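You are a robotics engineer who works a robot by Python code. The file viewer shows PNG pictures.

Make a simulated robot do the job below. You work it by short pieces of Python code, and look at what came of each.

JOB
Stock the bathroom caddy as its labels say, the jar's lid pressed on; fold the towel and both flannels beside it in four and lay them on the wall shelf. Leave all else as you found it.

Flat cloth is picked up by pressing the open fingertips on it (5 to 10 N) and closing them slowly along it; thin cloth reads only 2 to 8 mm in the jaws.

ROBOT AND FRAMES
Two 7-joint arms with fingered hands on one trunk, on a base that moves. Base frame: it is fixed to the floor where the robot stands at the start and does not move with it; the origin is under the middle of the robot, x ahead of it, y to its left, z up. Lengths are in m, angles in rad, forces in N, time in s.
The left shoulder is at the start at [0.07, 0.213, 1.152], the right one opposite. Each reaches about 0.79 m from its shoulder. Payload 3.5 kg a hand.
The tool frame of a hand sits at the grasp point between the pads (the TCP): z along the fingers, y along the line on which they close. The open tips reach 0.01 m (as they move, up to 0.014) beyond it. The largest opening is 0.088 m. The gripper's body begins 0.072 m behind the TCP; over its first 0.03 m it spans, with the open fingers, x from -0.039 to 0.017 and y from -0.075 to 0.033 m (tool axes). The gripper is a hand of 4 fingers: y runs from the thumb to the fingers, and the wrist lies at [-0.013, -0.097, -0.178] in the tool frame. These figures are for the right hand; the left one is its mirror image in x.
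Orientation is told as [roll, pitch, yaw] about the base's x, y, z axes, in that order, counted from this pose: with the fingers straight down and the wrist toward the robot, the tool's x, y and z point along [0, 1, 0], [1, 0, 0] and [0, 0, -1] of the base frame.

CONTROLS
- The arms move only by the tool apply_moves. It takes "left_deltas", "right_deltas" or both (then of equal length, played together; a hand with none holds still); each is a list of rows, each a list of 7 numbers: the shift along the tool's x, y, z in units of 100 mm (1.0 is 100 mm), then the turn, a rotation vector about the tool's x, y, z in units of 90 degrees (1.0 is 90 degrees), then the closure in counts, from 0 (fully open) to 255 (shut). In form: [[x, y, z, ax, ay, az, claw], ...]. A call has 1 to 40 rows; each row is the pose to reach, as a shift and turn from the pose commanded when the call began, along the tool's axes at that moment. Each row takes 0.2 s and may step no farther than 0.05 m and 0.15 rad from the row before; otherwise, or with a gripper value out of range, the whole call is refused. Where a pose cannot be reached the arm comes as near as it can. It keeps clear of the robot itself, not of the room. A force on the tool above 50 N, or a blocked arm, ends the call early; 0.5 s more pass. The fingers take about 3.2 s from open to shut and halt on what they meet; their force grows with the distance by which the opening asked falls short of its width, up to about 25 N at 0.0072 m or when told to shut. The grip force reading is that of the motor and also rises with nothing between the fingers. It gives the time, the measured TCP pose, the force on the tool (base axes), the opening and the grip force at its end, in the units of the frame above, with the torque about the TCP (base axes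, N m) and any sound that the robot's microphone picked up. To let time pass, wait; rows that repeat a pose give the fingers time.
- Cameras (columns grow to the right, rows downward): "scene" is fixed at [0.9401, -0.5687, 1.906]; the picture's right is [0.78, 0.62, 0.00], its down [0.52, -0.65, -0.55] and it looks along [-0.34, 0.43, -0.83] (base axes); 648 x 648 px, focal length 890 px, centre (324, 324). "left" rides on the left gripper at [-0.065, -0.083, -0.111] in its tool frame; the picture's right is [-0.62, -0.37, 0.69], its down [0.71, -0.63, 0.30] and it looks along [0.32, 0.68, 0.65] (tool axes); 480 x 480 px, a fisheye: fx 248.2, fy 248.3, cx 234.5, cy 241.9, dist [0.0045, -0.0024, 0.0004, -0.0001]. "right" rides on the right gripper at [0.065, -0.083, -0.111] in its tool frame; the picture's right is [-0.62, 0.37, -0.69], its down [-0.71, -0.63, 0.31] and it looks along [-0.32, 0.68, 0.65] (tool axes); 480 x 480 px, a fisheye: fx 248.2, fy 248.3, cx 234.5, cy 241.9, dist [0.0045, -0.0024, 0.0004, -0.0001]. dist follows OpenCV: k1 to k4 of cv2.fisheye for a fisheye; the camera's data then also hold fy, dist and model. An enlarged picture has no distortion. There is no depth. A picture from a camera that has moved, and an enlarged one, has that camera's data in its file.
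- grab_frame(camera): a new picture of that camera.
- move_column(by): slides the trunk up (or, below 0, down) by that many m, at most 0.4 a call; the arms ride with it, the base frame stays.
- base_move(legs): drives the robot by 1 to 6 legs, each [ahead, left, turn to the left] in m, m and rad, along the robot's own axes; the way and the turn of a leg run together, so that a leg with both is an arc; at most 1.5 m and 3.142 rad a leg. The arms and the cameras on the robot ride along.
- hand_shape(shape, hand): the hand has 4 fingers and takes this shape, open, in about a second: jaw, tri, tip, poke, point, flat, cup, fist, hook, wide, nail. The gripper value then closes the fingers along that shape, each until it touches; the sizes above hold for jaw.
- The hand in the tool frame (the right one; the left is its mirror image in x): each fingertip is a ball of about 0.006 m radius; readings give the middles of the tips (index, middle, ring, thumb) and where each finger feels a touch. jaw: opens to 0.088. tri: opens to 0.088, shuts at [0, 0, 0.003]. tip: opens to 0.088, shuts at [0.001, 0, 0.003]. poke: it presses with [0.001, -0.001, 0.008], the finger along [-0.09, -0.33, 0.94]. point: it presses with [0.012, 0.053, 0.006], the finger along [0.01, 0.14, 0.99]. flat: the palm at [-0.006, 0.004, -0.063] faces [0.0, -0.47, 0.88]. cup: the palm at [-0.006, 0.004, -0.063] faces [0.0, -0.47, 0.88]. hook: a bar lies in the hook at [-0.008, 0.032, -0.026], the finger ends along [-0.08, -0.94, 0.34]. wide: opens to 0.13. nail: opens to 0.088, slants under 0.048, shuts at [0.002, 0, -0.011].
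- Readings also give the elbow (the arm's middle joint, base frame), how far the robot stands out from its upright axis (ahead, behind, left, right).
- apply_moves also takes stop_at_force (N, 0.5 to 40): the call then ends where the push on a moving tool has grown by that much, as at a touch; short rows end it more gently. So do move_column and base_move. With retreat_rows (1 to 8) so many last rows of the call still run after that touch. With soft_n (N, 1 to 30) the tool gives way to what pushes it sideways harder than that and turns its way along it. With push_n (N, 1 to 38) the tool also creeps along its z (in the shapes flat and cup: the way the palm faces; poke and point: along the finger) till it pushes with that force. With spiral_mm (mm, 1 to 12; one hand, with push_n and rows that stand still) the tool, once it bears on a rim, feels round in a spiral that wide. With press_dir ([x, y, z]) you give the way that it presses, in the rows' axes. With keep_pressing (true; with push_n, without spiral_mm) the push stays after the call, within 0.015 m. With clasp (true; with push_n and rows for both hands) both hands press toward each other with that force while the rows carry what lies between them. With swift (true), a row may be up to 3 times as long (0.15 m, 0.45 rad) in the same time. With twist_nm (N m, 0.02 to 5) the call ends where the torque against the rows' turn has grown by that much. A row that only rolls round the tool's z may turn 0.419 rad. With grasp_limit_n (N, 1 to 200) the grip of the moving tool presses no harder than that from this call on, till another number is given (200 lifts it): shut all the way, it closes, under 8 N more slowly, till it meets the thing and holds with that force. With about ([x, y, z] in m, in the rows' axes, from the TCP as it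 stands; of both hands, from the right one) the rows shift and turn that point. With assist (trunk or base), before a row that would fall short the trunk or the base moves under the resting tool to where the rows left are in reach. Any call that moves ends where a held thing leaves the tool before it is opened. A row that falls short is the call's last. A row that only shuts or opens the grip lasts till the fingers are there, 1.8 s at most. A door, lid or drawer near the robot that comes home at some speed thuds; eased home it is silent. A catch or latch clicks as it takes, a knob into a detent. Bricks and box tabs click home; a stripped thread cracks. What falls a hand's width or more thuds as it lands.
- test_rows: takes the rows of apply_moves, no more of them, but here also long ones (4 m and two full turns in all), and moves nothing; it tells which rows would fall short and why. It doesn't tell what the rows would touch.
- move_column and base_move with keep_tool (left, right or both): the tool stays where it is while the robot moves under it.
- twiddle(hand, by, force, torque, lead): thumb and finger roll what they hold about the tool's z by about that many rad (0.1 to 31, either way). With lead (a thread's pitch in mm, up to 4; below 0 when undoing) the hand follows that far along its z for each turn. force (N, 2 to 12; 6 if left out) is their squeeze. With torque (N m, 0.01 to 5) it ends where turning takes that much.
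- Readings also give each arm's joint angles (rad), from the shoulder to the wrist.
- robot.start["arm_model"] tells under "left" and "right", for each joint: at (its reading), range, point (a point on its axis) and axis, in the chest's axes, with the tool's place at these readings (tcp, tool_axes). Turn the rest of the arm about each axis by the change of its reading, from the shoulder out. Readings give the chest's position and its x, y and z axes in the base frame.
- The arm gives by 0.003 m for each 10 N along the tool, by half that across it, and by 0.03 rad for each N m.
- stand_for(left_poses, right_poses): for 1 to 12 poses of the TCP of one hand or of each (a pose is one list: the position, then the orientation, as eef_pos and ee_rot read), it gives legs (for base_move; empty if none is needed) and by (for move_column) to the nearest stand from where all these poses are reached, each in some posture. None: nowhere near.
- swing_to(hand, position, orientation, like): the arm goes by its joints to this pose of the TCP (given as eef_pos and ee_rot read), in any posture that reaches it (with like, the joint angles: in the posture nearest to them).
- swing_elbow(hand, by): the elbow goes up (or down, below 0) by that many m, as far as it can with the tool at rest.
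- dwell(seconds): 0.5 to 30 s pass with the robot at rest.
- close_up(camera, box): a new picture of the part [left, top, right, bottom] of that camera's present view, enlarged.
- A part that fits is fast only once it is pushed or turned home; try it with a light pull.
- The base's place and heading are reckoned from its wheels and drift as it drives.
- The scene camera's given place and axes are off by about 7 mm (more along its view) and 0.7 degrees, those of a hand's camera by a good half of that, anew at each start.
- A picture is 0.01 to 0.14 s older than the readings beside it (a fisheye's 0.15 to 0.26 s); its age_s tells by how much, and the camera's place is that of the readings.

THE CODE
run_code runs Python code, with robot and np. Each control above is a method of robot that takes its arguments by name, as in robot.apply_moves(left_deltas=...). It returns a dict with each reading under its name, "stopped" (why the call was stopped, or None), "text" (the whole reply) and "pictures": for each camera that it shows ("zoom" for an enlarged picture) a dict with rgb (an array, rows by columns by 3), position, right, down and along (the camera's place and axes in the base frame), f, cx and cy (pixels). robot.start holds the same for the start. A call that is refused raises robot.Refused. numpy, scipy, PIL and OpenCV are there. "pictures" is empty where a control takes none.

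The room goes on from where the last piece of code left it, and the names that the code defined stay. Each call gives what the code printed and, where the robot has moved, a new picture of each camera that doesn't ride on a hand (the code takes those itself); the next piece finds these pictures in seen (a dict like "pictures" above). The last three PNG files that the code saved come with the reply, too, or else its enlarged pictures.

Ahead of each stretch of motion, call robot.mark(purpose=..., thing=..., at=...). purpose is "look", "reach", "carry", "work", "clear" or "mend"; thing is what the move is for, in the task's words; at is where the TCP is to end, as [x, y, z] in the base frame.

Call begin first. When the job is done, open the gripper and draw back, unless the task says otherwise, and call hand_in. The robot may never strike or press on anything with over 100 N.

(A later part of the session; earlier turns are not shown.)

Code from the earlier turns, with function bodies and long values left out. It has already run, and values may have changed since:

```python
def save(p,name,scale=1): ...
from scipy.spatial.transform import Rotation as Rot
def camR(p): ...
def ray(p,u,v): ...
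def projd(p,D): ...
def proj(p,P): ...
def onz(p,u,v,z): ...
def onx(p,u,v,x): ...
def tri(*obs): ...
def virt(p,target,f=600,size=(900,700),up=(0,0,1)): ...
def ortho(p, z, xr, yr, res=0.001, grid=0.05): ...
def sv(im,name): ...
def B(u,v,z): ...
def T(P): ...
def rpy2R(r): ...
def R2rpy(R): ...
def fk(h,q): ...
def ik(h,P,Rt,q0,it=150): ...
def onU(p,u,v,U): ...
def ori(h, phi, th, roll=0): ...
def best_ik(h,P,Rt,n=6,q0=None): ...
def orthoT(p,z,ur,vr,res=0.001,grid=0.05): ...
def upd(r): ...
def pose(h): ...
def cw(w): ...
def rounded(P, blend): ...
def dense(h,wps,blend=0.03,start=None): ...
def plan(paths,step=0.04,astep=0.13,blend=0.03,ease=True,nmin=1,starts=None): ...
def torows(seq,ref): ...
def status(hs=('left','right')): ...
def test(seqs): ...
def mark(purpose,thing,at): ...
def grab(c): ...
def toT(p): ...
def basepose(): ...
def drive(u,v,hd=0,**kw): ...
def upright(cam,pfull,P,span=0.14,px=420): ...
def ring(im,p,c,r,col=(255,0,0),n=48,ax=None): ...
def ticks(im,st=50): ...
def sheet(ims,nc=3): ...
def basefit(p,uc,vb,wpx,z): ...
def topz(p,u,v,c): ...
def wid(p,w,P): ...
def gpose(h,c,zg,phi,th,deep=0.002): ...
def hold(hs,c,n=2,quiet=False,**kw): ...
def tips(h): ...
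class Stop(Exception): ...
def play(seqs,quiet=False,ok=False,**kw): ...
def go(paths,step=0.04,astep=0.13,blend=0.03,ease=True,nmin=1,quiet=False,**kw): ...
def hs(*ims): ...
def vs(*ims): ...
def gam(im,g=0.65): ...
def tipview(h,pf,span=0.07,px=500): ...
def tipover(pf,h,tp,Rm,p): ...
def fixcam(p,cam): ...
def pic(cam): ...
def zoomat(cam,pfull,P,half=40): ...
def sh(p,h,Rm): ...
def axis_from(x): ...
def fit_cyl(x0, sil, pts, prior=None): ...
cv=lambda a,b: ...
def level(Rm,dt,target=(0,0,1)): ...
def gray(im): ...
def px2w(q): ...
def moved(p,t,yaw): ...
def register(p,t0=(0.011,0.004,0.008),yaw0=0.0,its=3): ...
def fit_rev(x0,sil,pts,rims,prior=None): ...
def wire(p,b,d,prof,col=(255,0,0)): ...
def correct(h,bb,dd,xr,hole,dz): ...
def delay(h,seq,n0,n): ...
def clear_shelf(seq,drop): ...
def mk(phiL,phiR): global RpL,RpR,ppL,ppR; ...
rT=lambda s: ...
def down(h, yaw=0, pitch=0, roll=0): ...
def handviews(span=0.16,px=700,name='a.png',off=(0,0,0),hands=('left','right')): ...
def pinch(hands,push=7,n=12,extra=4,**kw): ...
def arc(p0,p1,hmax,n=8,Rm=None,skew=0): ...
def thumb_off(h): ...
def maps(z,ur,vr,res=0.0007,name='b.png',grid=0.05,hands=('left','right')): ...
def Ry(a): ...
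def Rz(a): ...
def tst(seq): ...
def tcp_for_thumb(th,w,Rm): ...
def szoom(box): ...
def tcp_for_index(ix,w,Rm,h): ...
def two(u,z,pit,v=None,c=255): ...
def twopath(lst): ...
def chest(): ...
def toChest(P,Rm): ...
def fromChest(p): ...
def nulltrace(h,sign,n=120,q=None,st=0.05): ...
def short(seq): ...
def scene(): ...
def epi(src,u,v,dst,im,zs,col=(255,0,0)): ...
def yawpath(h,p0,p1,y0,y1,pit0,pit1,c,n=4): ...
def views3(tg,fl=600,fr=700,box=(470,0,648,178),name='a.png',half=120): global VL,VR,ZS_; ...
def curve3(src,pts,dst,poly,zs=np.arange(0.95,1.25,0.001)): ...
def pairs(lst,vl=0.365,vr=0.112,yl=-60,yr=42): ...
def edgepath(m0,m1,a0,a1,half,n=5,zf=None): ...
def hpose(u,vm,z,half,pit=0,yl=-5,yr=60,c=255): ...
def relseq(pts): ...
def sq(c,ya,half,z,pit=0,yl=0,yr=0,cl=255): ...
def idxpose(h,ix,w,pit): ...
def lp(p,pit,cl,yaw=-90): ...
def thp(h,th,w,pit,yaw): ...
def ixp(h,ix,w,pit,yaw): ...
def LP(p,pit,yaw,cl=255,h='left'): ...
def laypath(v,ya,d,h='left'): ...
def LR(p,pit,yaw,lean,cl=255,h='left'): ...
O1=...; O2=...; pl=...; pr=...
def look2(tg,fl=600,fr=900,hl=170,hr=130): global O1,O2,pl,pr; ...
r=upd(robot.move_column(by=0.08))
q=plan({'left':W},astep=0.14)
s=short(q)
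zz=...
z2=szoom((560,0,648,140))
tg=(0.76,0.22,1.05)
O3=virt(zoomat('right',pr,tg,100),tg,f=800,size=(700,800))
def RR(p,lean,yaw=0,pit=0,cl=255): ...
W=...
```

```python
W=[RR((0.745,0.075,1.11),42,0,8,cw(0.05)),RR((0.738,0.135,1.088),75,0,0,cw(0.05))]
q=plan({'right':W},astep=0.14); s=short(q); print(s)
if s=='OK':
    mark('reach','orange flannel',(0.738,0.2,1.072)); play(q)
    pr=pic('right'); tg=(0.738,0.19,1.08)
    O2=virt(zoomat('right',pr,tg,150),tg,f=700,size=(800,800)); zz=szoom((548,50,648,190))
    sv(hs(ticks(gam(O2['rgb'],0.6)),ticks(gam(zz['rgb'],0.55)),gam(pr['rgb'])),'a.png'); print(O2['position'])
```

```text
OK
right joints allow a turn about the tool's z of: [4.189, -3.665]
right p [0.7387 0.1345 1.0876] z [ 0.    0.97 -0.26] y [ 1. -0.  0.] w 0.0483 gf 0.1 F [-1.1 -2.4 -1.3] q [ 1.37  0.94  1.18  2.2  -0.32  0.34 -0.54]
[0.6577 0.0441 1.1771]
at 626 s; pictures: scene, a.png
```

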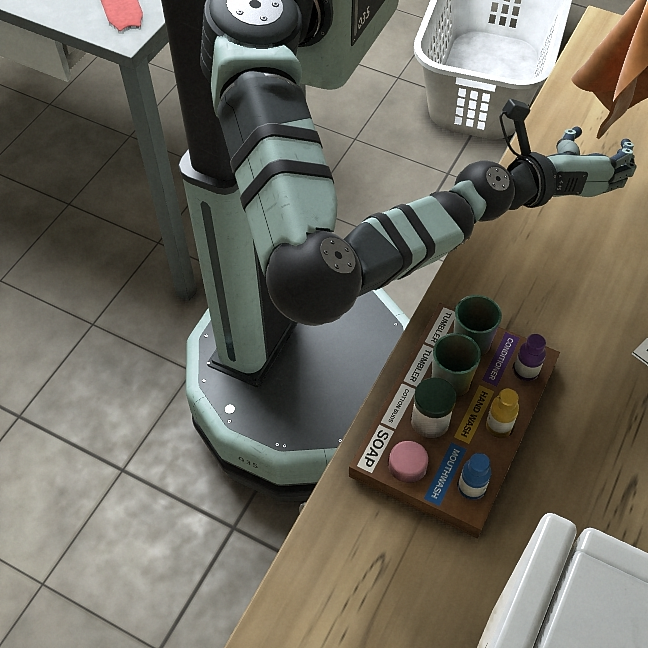

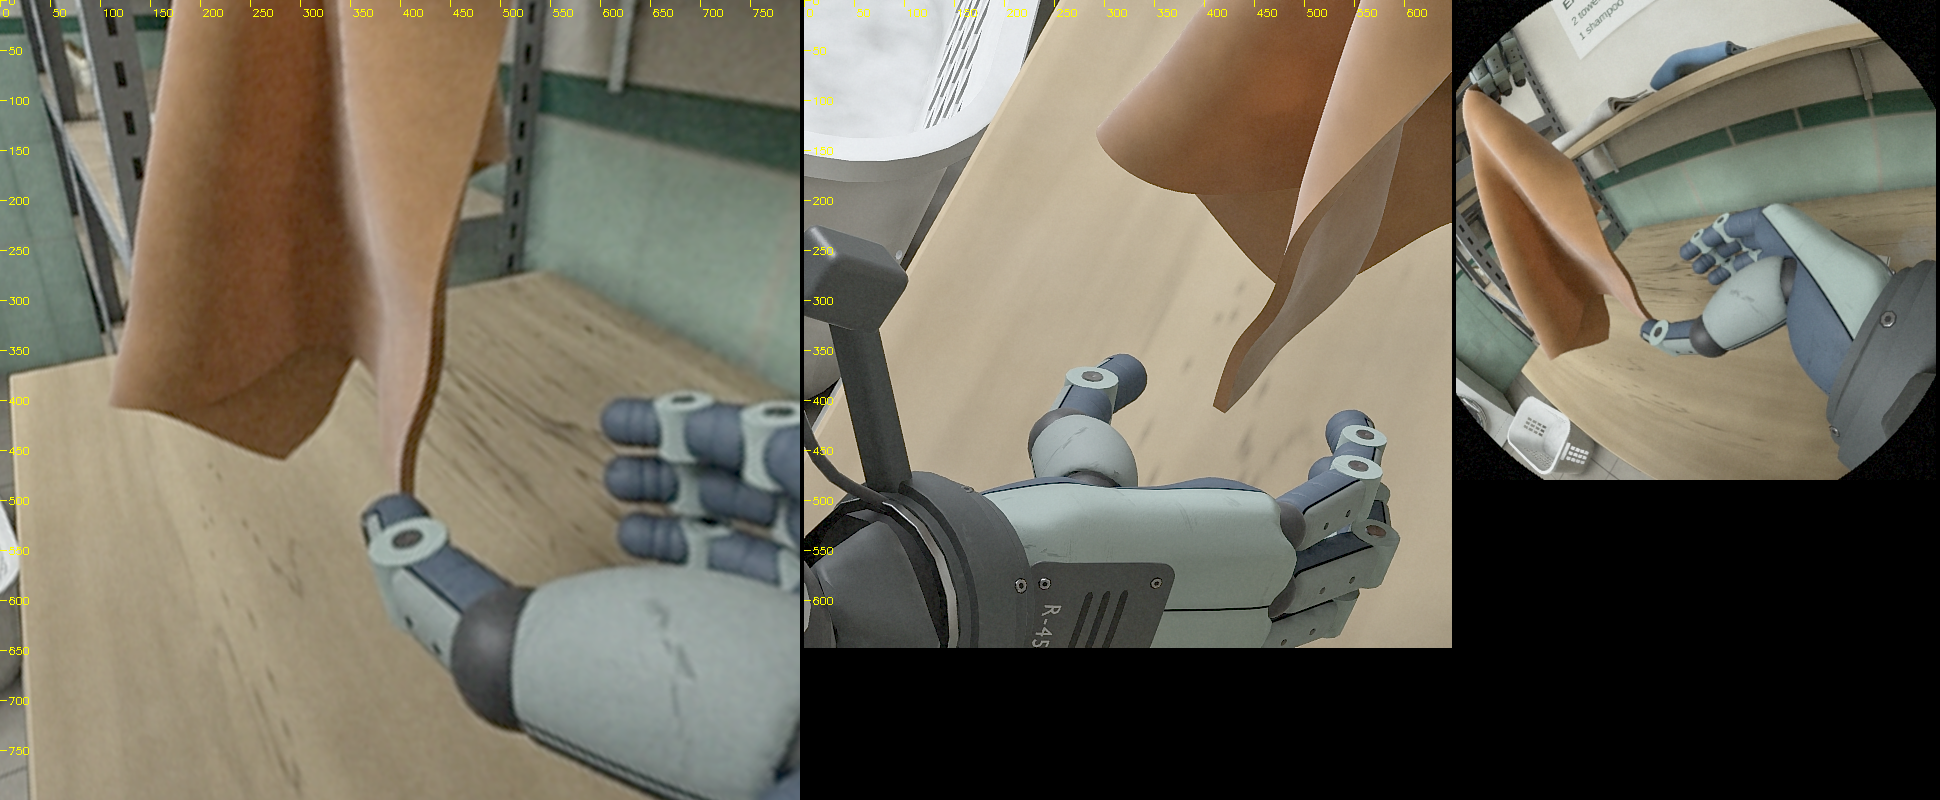

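```python
tp=tips('right'); print(tp)
print('scene px of thumb,index',proj(zz,tp[3]),proj(zz,tp[0]),'seen',(1124-804,377),(1349-804,431))
off=(onz(zz,1124-804,377,tp[3][2])-tp[3]+onz(zz,1349-804,431,tp[0][2])-tp[0])/2; print(off)
zc=dict(zz); zc['position']=zz['position']-off
print('tip',tri((O3,1042-652,500),(zc,1220-804,409)))
# hem points: nearest ray intersections between the two views
hemS=[(1220,409),(1232,365),(1250,335),(1277,300),(1290,255),(1315,215),(1360,165)]
hemR=np.array([(407,495),(410,460),(422,420),(436,380),(438,330),(440,280),(450,230),(465,185),(482,120)],float)
t=np.linspace(0,len(hemR)-1,80); HR=np.stack([np.interp(t,np.arange(len(hemR)),hemR[:,k]) for k in range(2)],1)
for u,v in hemS:
    best=min((tri((O2,*h_),(zc,u-804,v)) for h_ in HR),key=lambda r:r[1][0]); print((u,v),best)
```

```text
[[0.7701 0.1386 1.0912]
 [0.7695 0.1349 1.0776]
 [0.7696 0.1288 1.0656]
 [0.7076 0.1355 1.0867]]
scene px of thumb,index [315.6438 365.548 ] [543.4432 421.6473] seen (320, 377) (545, 431)
[ 0.002  -0.0035  0.    ]
tip (array([0.733 , 0.1735, 1.0548]), [0.002, 0.002])
(1220, 409) (array([0.7325, 0.1737, 1.0564]), [0.0033, 0.0033])
(1232, 365) (array([0.7315, 0.1732, 1.0691]), [0.0001, 0.0001])
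(1250, 335) (array([0.7335, 0.1716, 1.0828]), [0.0, 0.0])
(1277, 300) (array([0.7374, 0.1709, 1.0977]), [0.0003, 0.0003])
(1290, 255) (array([0.7367, 0.1694, 1.1153]), [0.0001, 0.0001])
(1315, 215) (array([0.7392, 0.1705, 1.1298]), [0.0, 0.0])
(1360, 165) (array([0.7458, 0.1715, 1.1491]), [0.0001, 0.0001])
at 626 s; pictures: none, as the robot has not moved
```

```python
q=plan({'right':[RR((0.736,0.165,1.081),76,0,0,cw(0.04)),RR((0.736,0.194,1.076),78,0,0,cw(0.028))]},step=0.015)
play(q); pinch(['right'],push=0,n=6,extra=3)
pr=pic('right'); tg=(0.738,0.19,1.08)
O2=virt(zoomat('right',pr,tg,150),tg,f=700,size=(800,800)); zz=szoom((548,50,648,190))
sv(hs(ticks(gam(O2['rgb'],0.6)),ticks(gam(zz['rgb'],0.55)),gam(pr['rgb'])),'a.png')
```

```text
right joints allow a turn about the tool's z of: [4.189, -3.665]
right p [0.7358 0.1948 1.076 ] z [-0.01  0.98 -0.21] y [ 1.    0.01 -0.01] w 0.0294 gf 0.0 F [-0.9 -2.4 -1.1] q [ 1.29  0.73  1.19  2.12 -0.43  0.44 -0.56]
right [[0.0035, 0.007, 0.0032], [-0.0083, 0.0071, 0.0034], [-0.0228, 0.0034, 0.0], [0.0008, -0.0028, 0.0014]] None
None
right p [0.7359 0.1947 1.0761] z [-0.01  0.98 -0.21] y [ 1.    0.01 -0.01] w 0.0038 gf 24.9 F [-0.9 -2.5 -1.2] q [ 1.29  0.73  1.19  2.12 -0.43  0.44 -0.56]
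at 632 s; pictures: scene, a.png
```

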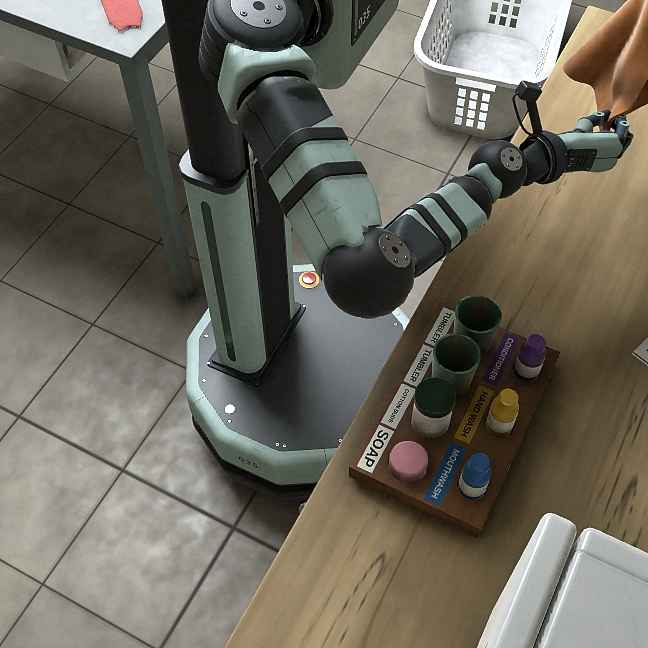

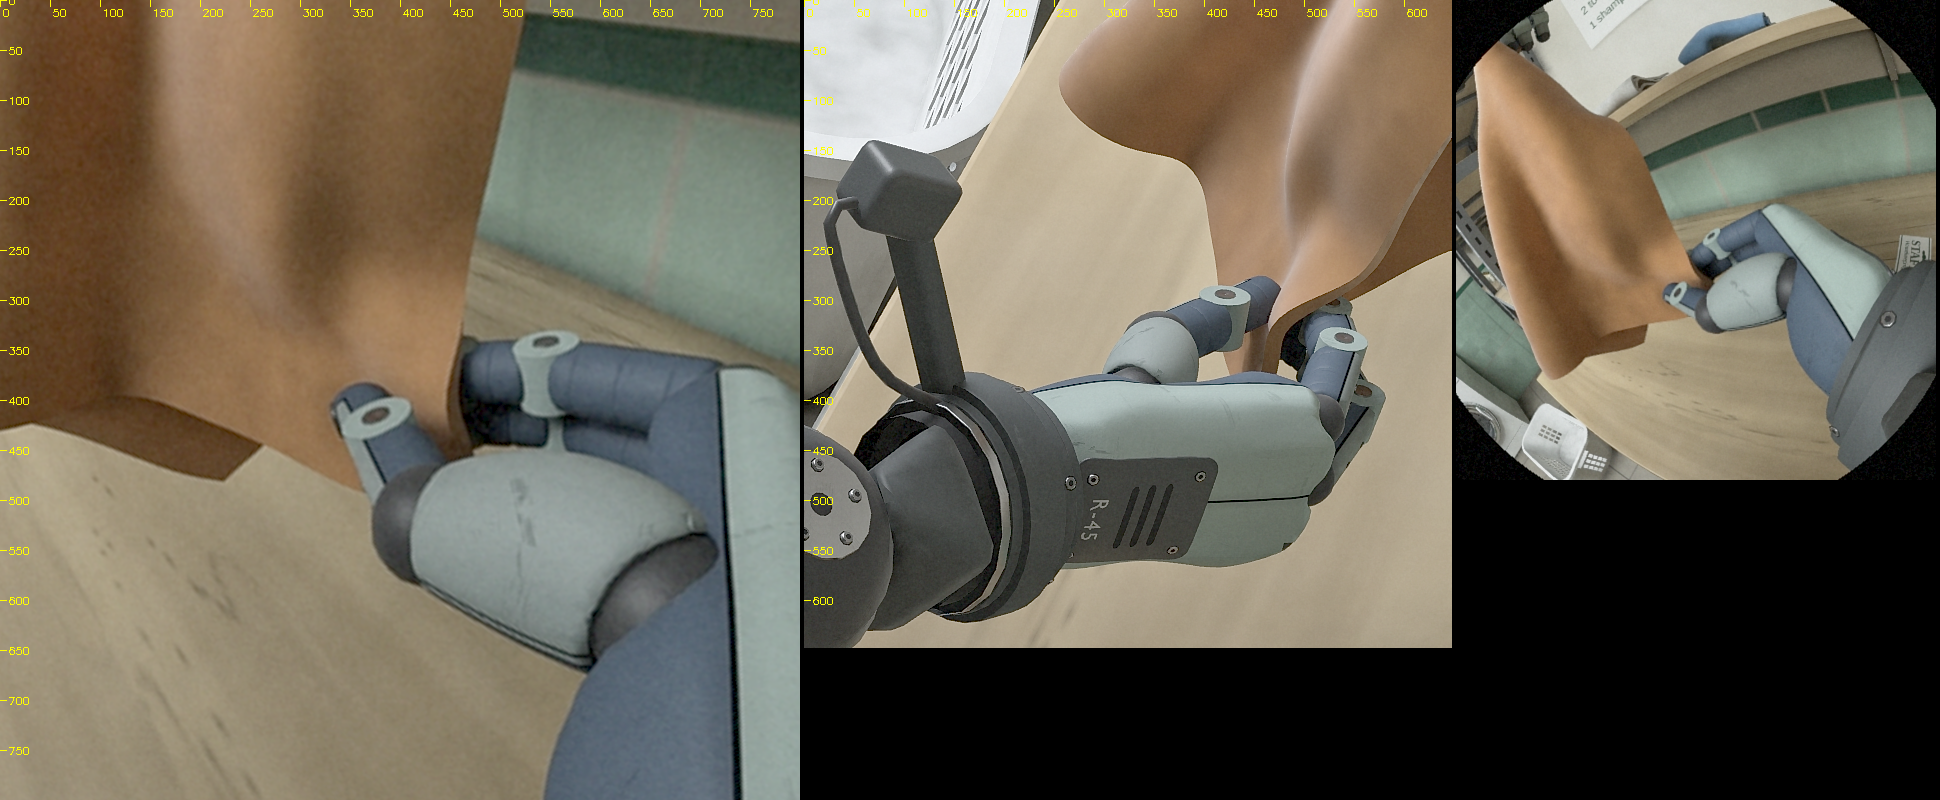

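```python
pL,RL=pose('left'); pR,RRm=pose('right')
d0=pL-pR; m0=(pL+pR)/2; print(np.linalg.norm(d0))
d1=np.array([0.02,0.208,0.0]); m1=np.array([0.83,0.17,1.19])
RL1=down('left',-15,25); RR1=down('right',0,25)
from scipy.spatial.transform import Slerp
sL=Slerp([0,1],Rot.from_matrix([RL,RL1])); sR=Slerp([0,1],Rot.from_matrix([RRm,RR1]))
wl=[];wr=[]
for f in np.linspace(0,1,7)[1:]:
    d=d0*(1-f)+d1*f; d=d/np.linalg.norm(d)*(0.209-0.02*np.sin(np.pi*f)); m=m0*(1-f)+m1*f
    wl.append((m+d/2,sL(f).as_matrix(),255)); wr.append((m-d/2,sR(f).as_matrix(),255))
q=plan({'left':wl,'right':wr},astep=0.12,blend=0.01); s=short(q); print(s,len(q['left']))
print([round(float(np.linalg.norm(a[0]-b[0])),3) for a,b in zip(q['left'],q['right'])])
print('cam gap',[round(float(np.linalg.norm(a[0]+a[1]@np.array([-0.065,-0.083,-0.111])-b[0]-b[1]@np.array([0.065,-0.083,-0.111]))),3) for a,b in zip(q['left'],q['right'])])
```

```text
0.20991648339280064
OK 18
[0.207, 0.203, 0.199, 0.196, 0.193, 0.191, 0.189, 0.188, 0.188, 0.189, 0.19, 0.192, 0.195, 0.198, 0.201, 0.205, 0.208, 0.209]
cam gap [0.356, 0.346, 0.335, 0.324, 0.312, 0.299, 0.284, 0.27, 0.254, 0.237, 0.22, 0.202, 0.184, 0.165, 0.146, 0.128, 0.117, 0.112]
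at 632 s; pictures: scene
```

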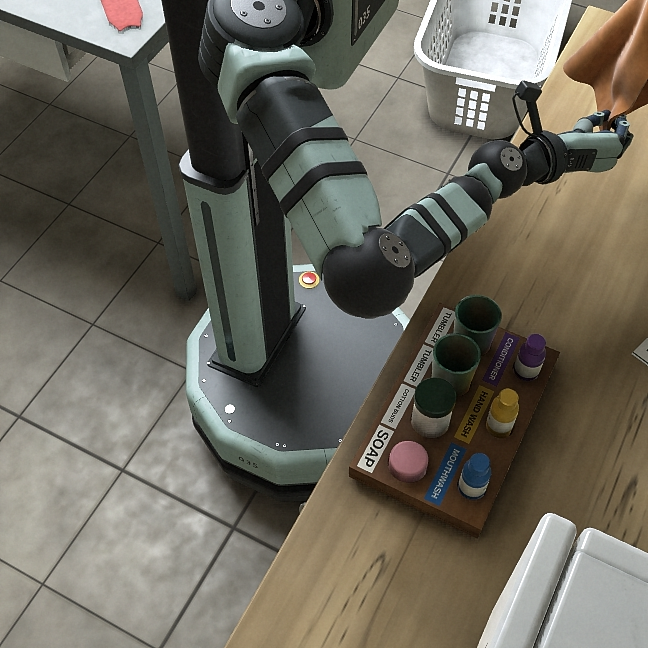

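```python
mark('work','orange flannel',(0.75,0.25,1.19)); play(q)
drive(0.212,0.22,0); status()
tg=(pose('left')[0]+pose('right')[0])/2+np.array([0,0,-0.1])
pl=pic('left'); pr=pic('right')
O1=virt(pl,tg,f=300,size=(640,700)); O2=virt(pr,tg,f=300,size=(640,700)); zz=szoom((448,0,648,200))
sv(hs(ticks(gam(O1['rgb'],0.6)),ticks(gam(O2['rgb'],0.6)),ticks(gam(zz['rgb'],0.6))),'a.png'); sv(hs(gam(pl['rgb']),gam(pr['rgb'])),'b.png')
```

```text
left joints allow a turn about the tool's z of: [3.316, -4.189]|right joints allow a turn about the tool's z of: [1.222, -3.316]
left p [0.8392 0.2744 1.1895] z [ 0.4  -0.11 -0.91] y [ 0.88 -0.24  0.42] w 0.001 gf 24.9 F [1.7 0.1 0.5] q [ 2.21  0.86  1.16  2.14  0.82  0.51 -0.64]
right p [0.8192 0.065  1.1908] z [ 0.42 -0.   -0.91] y [ 0.91 -0.    0.42] w 0.0019 gf 25.3 F [-0.5 -0.8 -1.1] q [2.37 0.3  1.09 2.12 1.22 0.53 0.23]
base [ 0.2103  0.2177 -0.002 ] None
left p [0.7604 0.3563 1.1899] z [ 0.4  -0.11 -0.91] y [ 0.88 -0.23  0.42] w 0.001 gf 25.0 F [ 1.8 -0.2  0.9] q [ 2.21  0.86  1.16  2.14  0.82  0.51 -0.64]
right p [0.7407 0.1473 1.1906] z [ 0.43 -0.   -0.9 ] y [0.9  0.   0.43] w 0.0016 gf 25.4 F [-0.6 -0.8 -1.4] q [2.37 0.29 1.09 2.12 1.22 0.53 0.23]
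at 640 s; pictures: scene, a.png, b.png
```

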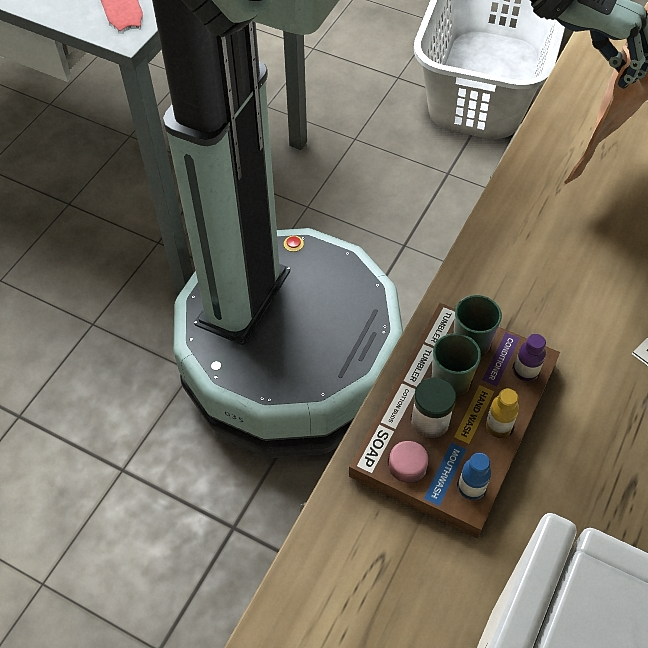

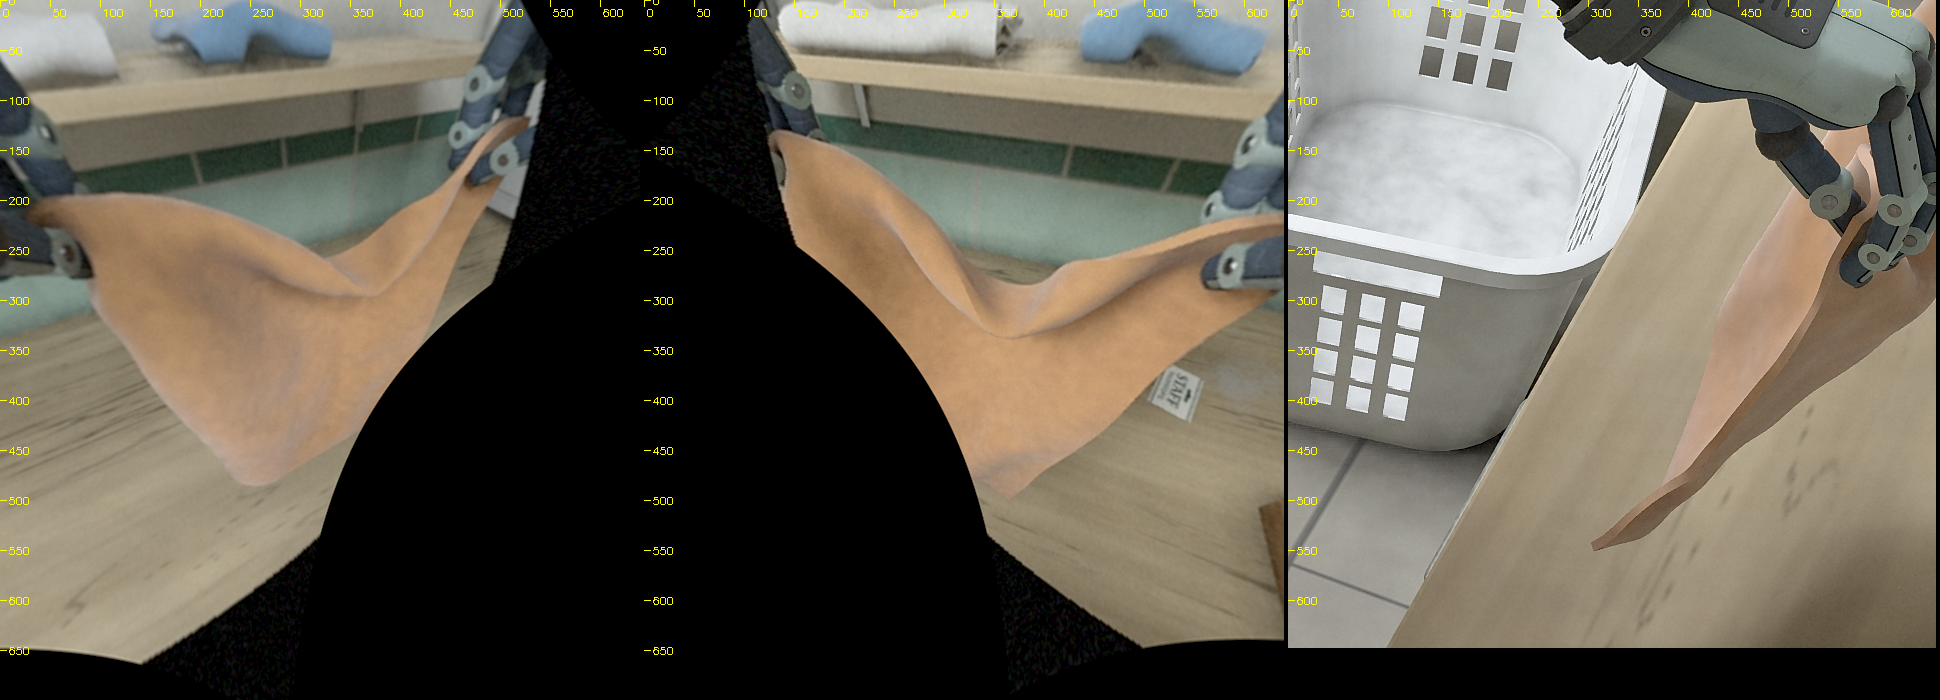

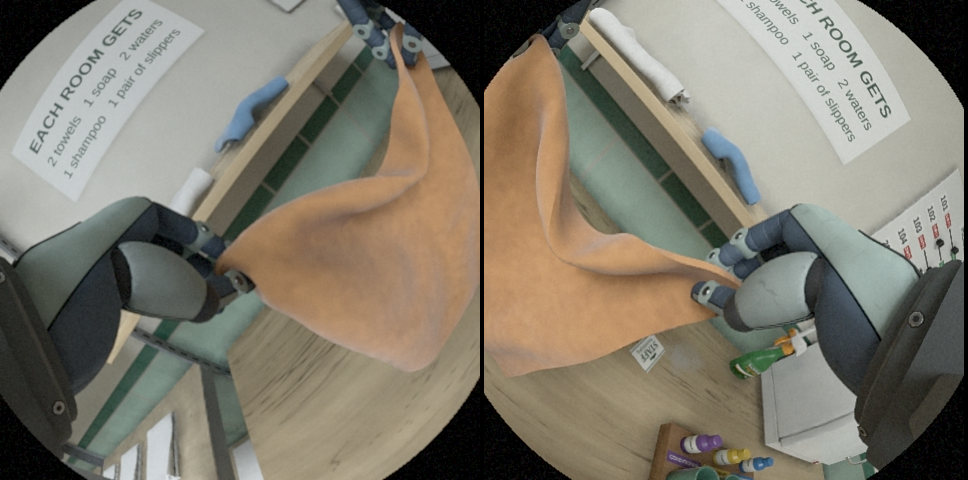

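```python
tp=tips('right')
off=(onz(zz,1852-1288,222,tp[3][2])-tp[3]); print('scene off',off, 'ring',onz(zz,1857-1288,270,tp[2][2])-tp[2])
print('sag',tri((O1,372,295),(O2,1012-644,337)))
print('c2',tri((O2,1011-644,498),(zz,1595-1288,546)))
print('left low',[ (u,onU(O1,250,486,u).round(3)) for u in (0.72,0.74,0.76,0.78)])
print('flap edge',tri((O1,330,258),(O2,1040-644,285)),tri((O1,380,235),(O2,1068-644,263)))
```

```text
scene off [-0.0029 -0.0026  0.    ] ring [ 0.0031 -0.0064  0.    ]
sag (array([0.7403, 0.2192, 1.1298]), [0.0024, 0.0024])
c2 (array([0.6867, 0.1859, 0.9581]), [0.0135, 0.0135])
left low [(0.72, array([0.72 , 0.197, 1.143])), (0.74, array([0.74 , 0.195, 1.089])), (0.76, array([0.76 , 0.193, 1.035])), (0.78, array([0.78 , 0.191, 0.981]))]
flap edge (array([0.8028, 0.211 , 1.1206]), [0.0016, 0.0016]) (array([0.7664, 0.1996, 1.1588]), [0.0039, 0.0039])
at 640 s; pictures: none, as the robot has not moved
```

```python
WL=[LP((0.875,0.385,1.175),15,-15)]; WR=[LP((0.86,0.151,1.175),15,0,255,'right')]
q=plan({'left':WL,'right':WR},step=0.025); s=short(q); print(s)
def look3(tg,f=300,box=(448,0,648,200)):
    global O1,O2,zz,pl,pr
    pl=pic('left'); pr=pic('right')
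    O1=virt(pl,tg,f=f,size=(640,700)); O2=virt(pr,tg,f=f,size=(640,700)); zz=szoom(box)
    sv(hs(ticks(gam(O1['rgb'],0.6)),ticks(gam(O2['rgb'],0.6)),ticks(gam(zz['rgb'],0.6))),'a.png'); sv(hs(gam(pl['rgb']),gam(pr['rgb'])),'b.png')
if s=='OK':
    mark('work','orange flannel',(0.87,0.27,1.175)); play(q); look3((0.87,0.27,1.06),300,(500,60,648,240))
```

```text
OK
left joints allow a turn about the tool's z of: [1.396, -1.396]|right joints allow a turn about the tool's z of: [0.873, -1.92]
left p [0.875  0.3844 1.175 ] z [ 0.26 -0.07 -0.96] y [ 0.93 -0.25  0.26] w 0.001 gf 24.9 F [1.3 0.1 0.2] q [ 2.1   0.64  1.1   1.5   0.7   0.12 -0.92]
right p [0.8604 0.1509 1.1752] z [ 0.26  0.   -0.97] y [ 0.97 -0.    0.26] w 0.0016 gf 24.8 F [-0.3 -1.3 -0.1] q [ 2.18  0.22  1.01  1.47  0.92  0.23 -0.31]
at 648 s; pictures: scene, a.png, b.png
```

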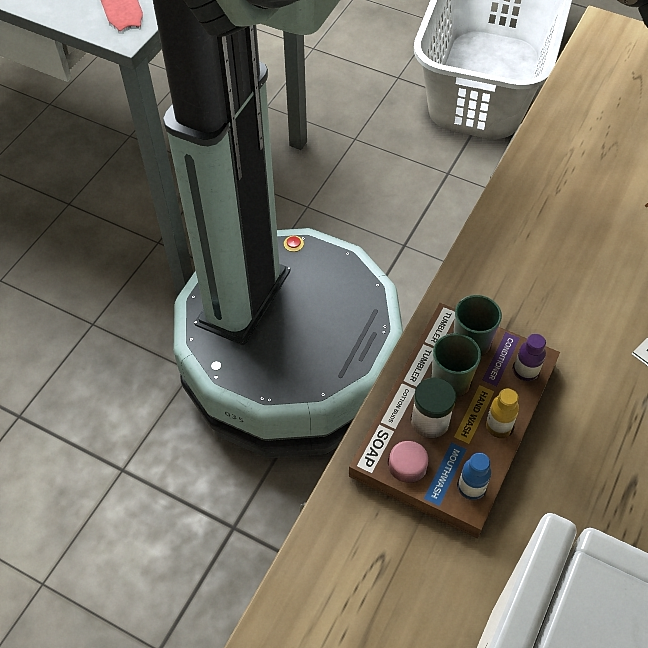

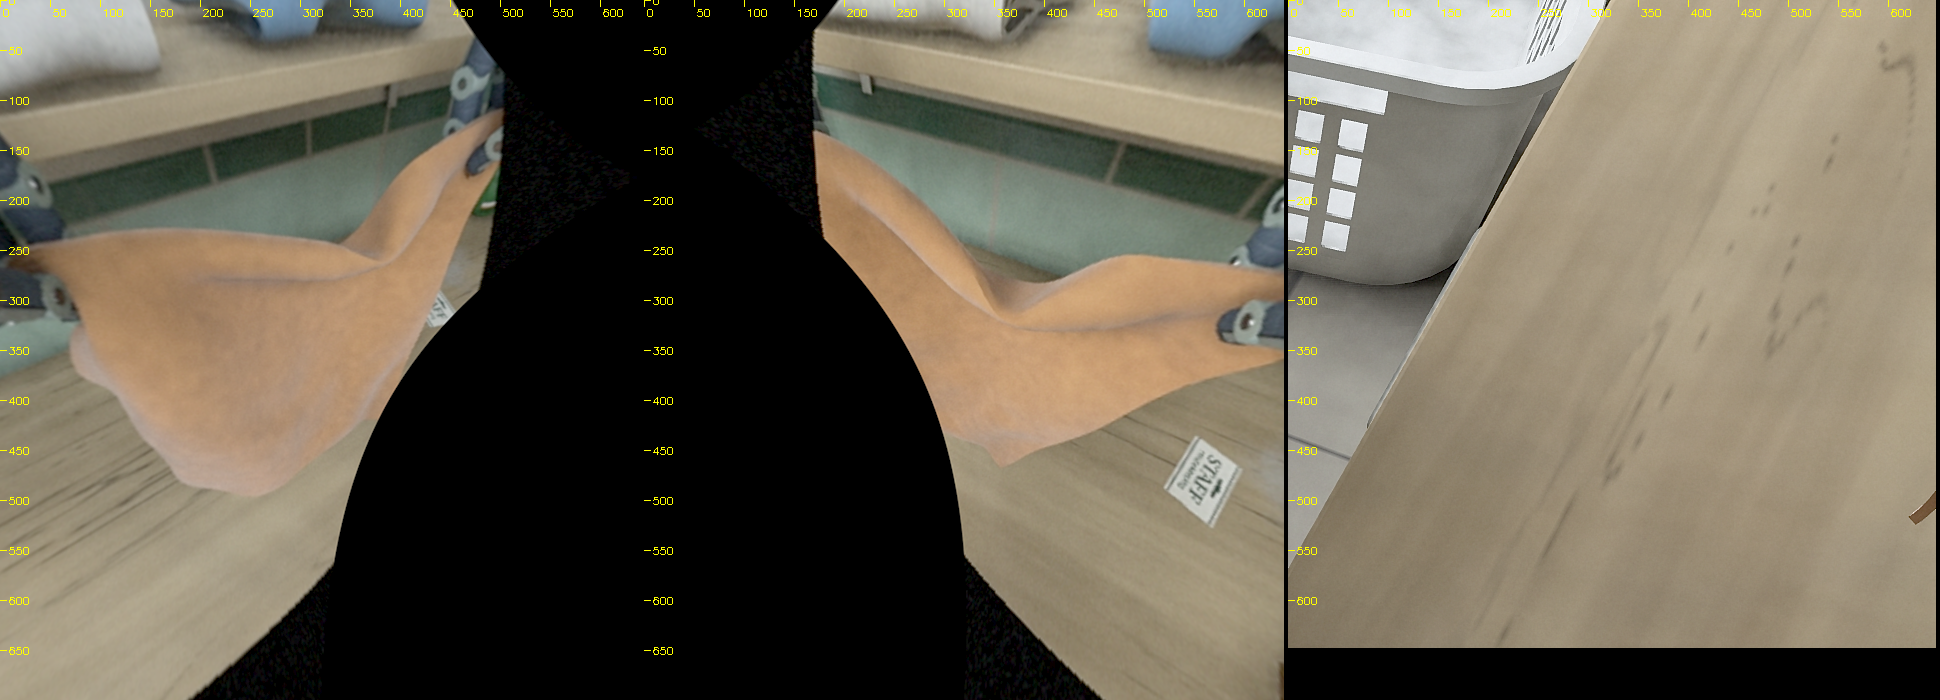

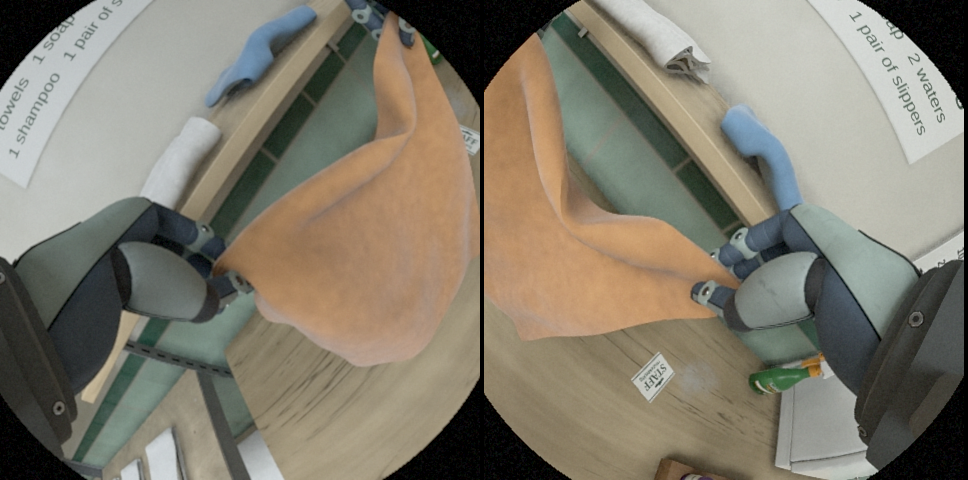

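```python
P,e=tri((O1,378,264),(O2,1000-644,318)); print('sag',P,e,np.linalg.norm(P-pose('left')[0])+np.linalg.norm(P-pose('right')[0]))
print('c2',tri((O2,1005-644,465),(zz,1912-1288,520)))
def atU(p,u,v,U):
    d=ray(p,u,v); o=np.array(p['position']); return o+d*(U-o[0])/d[0]
for px in ((255,496),(180,485),(72,365)):
    print(px,[atU(O1,*px,U).round(3) for U in (0.83,0.86,0.89,0.92)])
print(O1['position'],O2['position'])
```

```text
sag [0.852  0.2401 1.14  ] [0.0016, 0.0016] 0.2465776725842922
c2 (array([0.826 , 0.2035, 0.9345]), [0.0063, 0.0063])
(255, 496) [array([0.83 , 0.368, 0.964]), array([0.86 , 0.375, 0.848]), array([0.89 , 0.382, 0.732]), array([0.92 , 0.389, 0.615])]
(180, 485) [array([0.83 , 0.393, 1.076]), array([0.86 , 0.41 , 1.004]), array([0.89 , 0.427, 0.933]), array([0.92 , 0.443, 0.862])]
(72, 365) [array([0.83 , 0.38 , 1.186]), array([0.86 , 0.392, 1.159]), array([0.89 , 0.404, 1.131]), array([0.92 , 0.415, 1.104])]
[0.7552 0.351  1.2538] [0.7545 0.2149 1.2621]
at 648 s; pictures: none, as the robot has not moved
```

```python
def pair(c,ya,half,z,pit,zl=0,yl=-8,yr=8):
    d=sq(c,ya,half,z,pit,yl,yr); d['left']=(d['left'][0]+np.array([0,0,zl]),)+d['left'][1:]; return d
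pts=[pair((0.878,0.268),-4,0.12,1.135,15,-0.01),pair((0.868,0.268),-4,0.12,1.118,15,-0.015),pair((0.815,0.268),-6,0.12,1.098,15,-0.02),pair((0.785,0.268),-8,0.12,1.07,15,-0.02)]
q=plan(twopath(pts),step=0.018,blend=0.012); s=short(q); print(s)
if s=='OK':
    play(q); look3((0.83,0.27,0.96),330,(500,40,648,260))
```

```text
OK
left joints allow a turn about the tool's z of: [3.665, -2.269]|right joints allow a turn about the tool's z of: [1.222, -3.491]
left p [0.8008 0.3876 1.0503] z [ 0.25 -0.04 -0.97] y [ 0.93 -0.27  0.25] w 0.001 gf 24.7 F [1.1 0.2 0.3] q [ 1.93  0.81  1.    1.88  0.53  0.48 -0.96]
right p [0.7685 0.1484 1.0692] z [ 0.26 -0.04 -0.97] y [0.97 0.01 0.26] w 0.0016 gf 25.1 F [-0.3 -1.  -0.5] q [2.08 0.23 0.98 1.91 1.05 0.59 0.04]
at 653 s; pictures: scene, a.png, b.png
```

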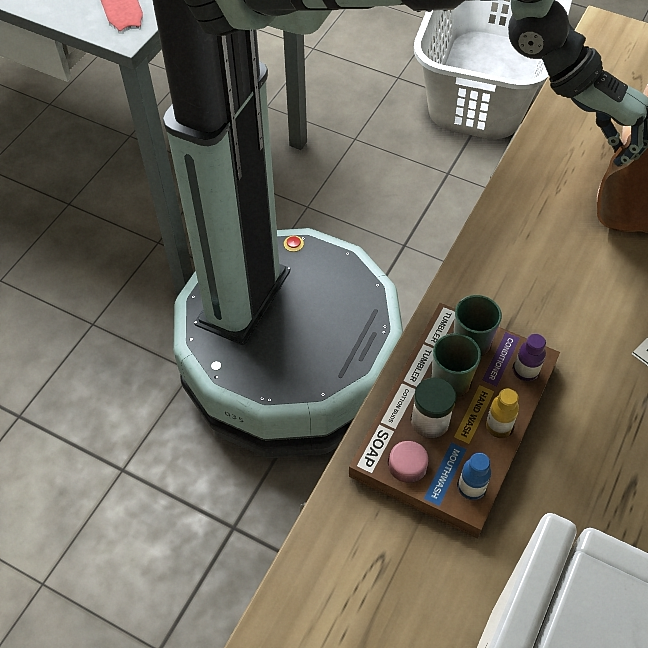

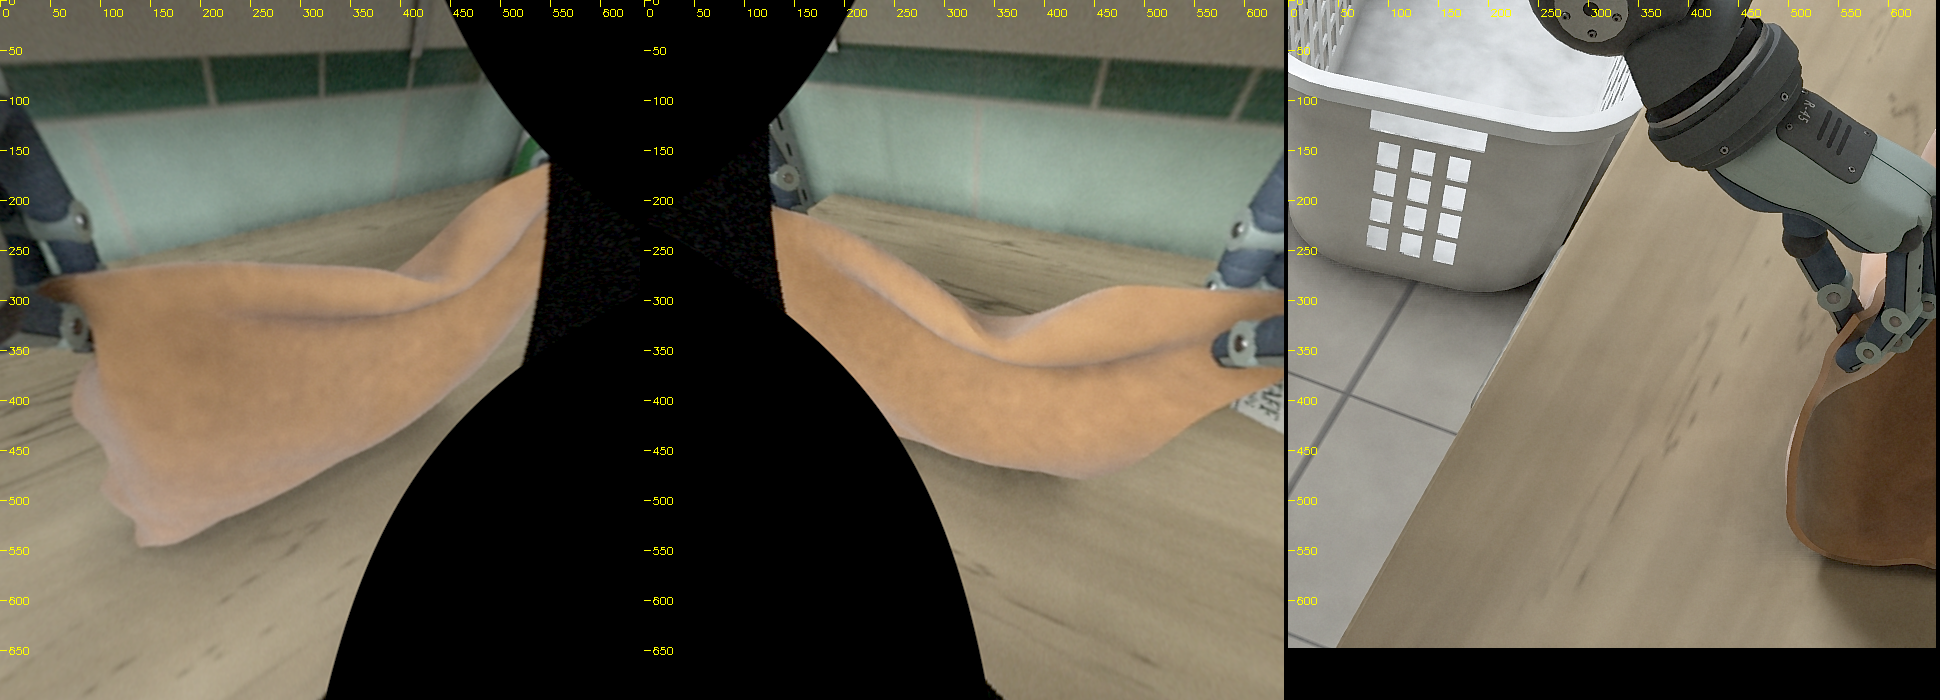

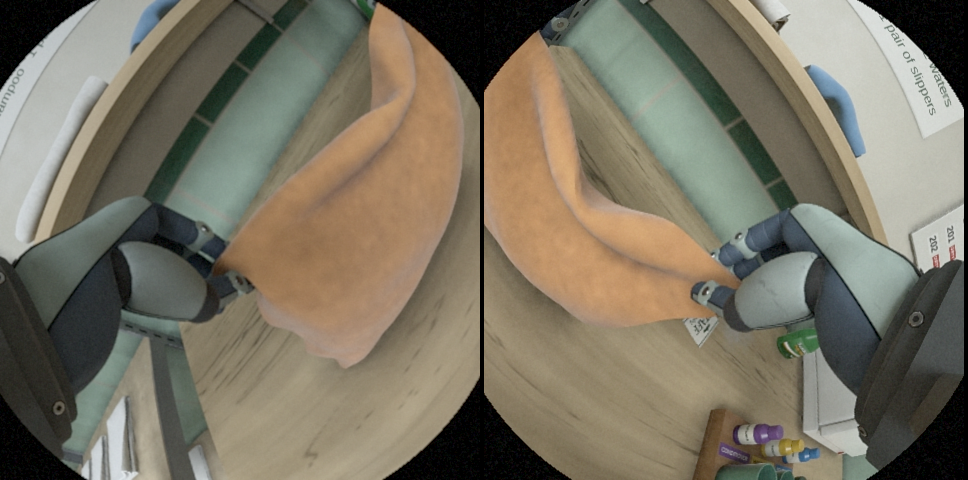

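```python
WL=[LP((0.765,0.388,1.015),15,-17),LP((0.735,0.388,0.965),15,-18),LP((0.722,0.386,0.928),15,-20)]
WR=[LP((0.72,0.152,1.025),15,0,255,'right'),LP((0.672,0.156,0.965),18,0,255,'right'),LP((0.642,0.159,0.922),22,0,255,'right')]
q=plan({'left':WL,'right':WR},step=0.018,blend=0.015); s=short(q); print(s,[round(float(np.linalg.norm(a[0]-b[0])),3) for a,b in zip(q['left'],q['right'])])
if s=='OK':
    play(q); look3((0.77,0.27,0.90),380,(470,60,648,260))
```

```text
right hand would fall short: row 12.. (row 12..: joint 2, 5 at its end (1 is at the shoulder) /13 [0.242, 0.241, 0.241, 0.241, 0.24, 0.24, 0.24, 0.24, 0.24, 0.24, 0.241, 0.241, 0.241]
at 653 s; pictures: scene
```

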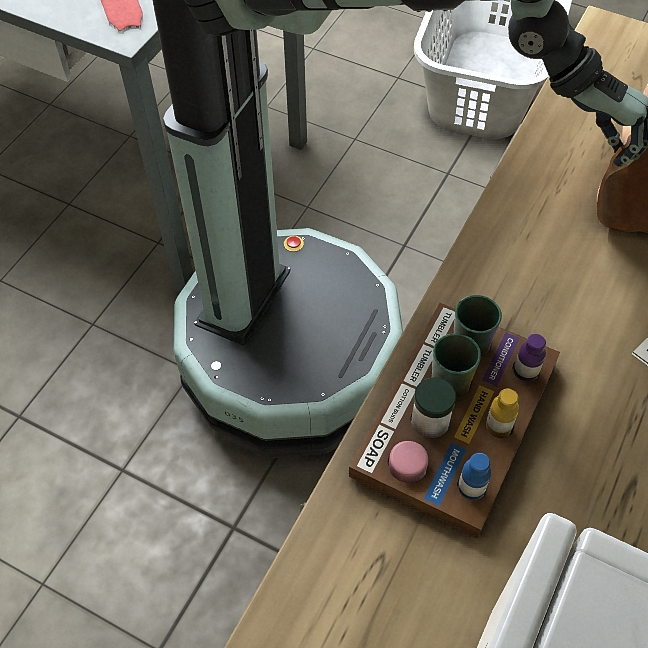

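```python
WL=[LP((0.77,0.386,1.015),15,-17),LP((0.742,0.384,0.965),15,-18),LP((0.730,0.381,0.928),15,-20)]
WR=[LP((0.725,0.150,1.025),13,3,255,'right'),LP((0.68,0.152,0.965),12,6,255,'right'),LP((0.652,0.153,0.918),12,8,255,'right')]
q=plan({'left':WL,'right':WR},step=0.018,blend=0.015); s=short(q); print(s,[round(float(np.linalg.norm(a[0]-b[0])),3) for a,b in zip(q['left'],q['right'])])
if s=='OK':
    play(q); look3((0.77,0.27,0.90),380,(470,60,648,260))
```

```text
OK [0.242, 0.241, 0.241, 0.241, 0.24, 0.24, 0.24, 0.24, 0.24, 0.241, 0.241, 0.241, 0.241]
left joints allow a turn about the tool's z of: [3.142, -0.524]|right joints allow a turn about the tool's z of: [0.0, 0.0]
left p [0.7303 0.3807 0.928 ] z [ 0.24 -0.09 -0.97] y [ 0.91 -0.33  0.26] w 0.001 gf 24.9 F [1.6 0.2 0.5] q [ 1.62  0.89  0.86  1.98  0.02  0.66 -1.33]
right p [0.652  0.1518 0.9183] z [ 0.2   0.02 -0.98] y [0.97 0.13 0.2 ] w 0.0016 gf 25.3 F [ 0.2 -1.2 -0.1] q [1.74 0.15 0.79 2.12 1.   1.06 0.22]
at 656 s; pictures: scene, a.png, b.png
```

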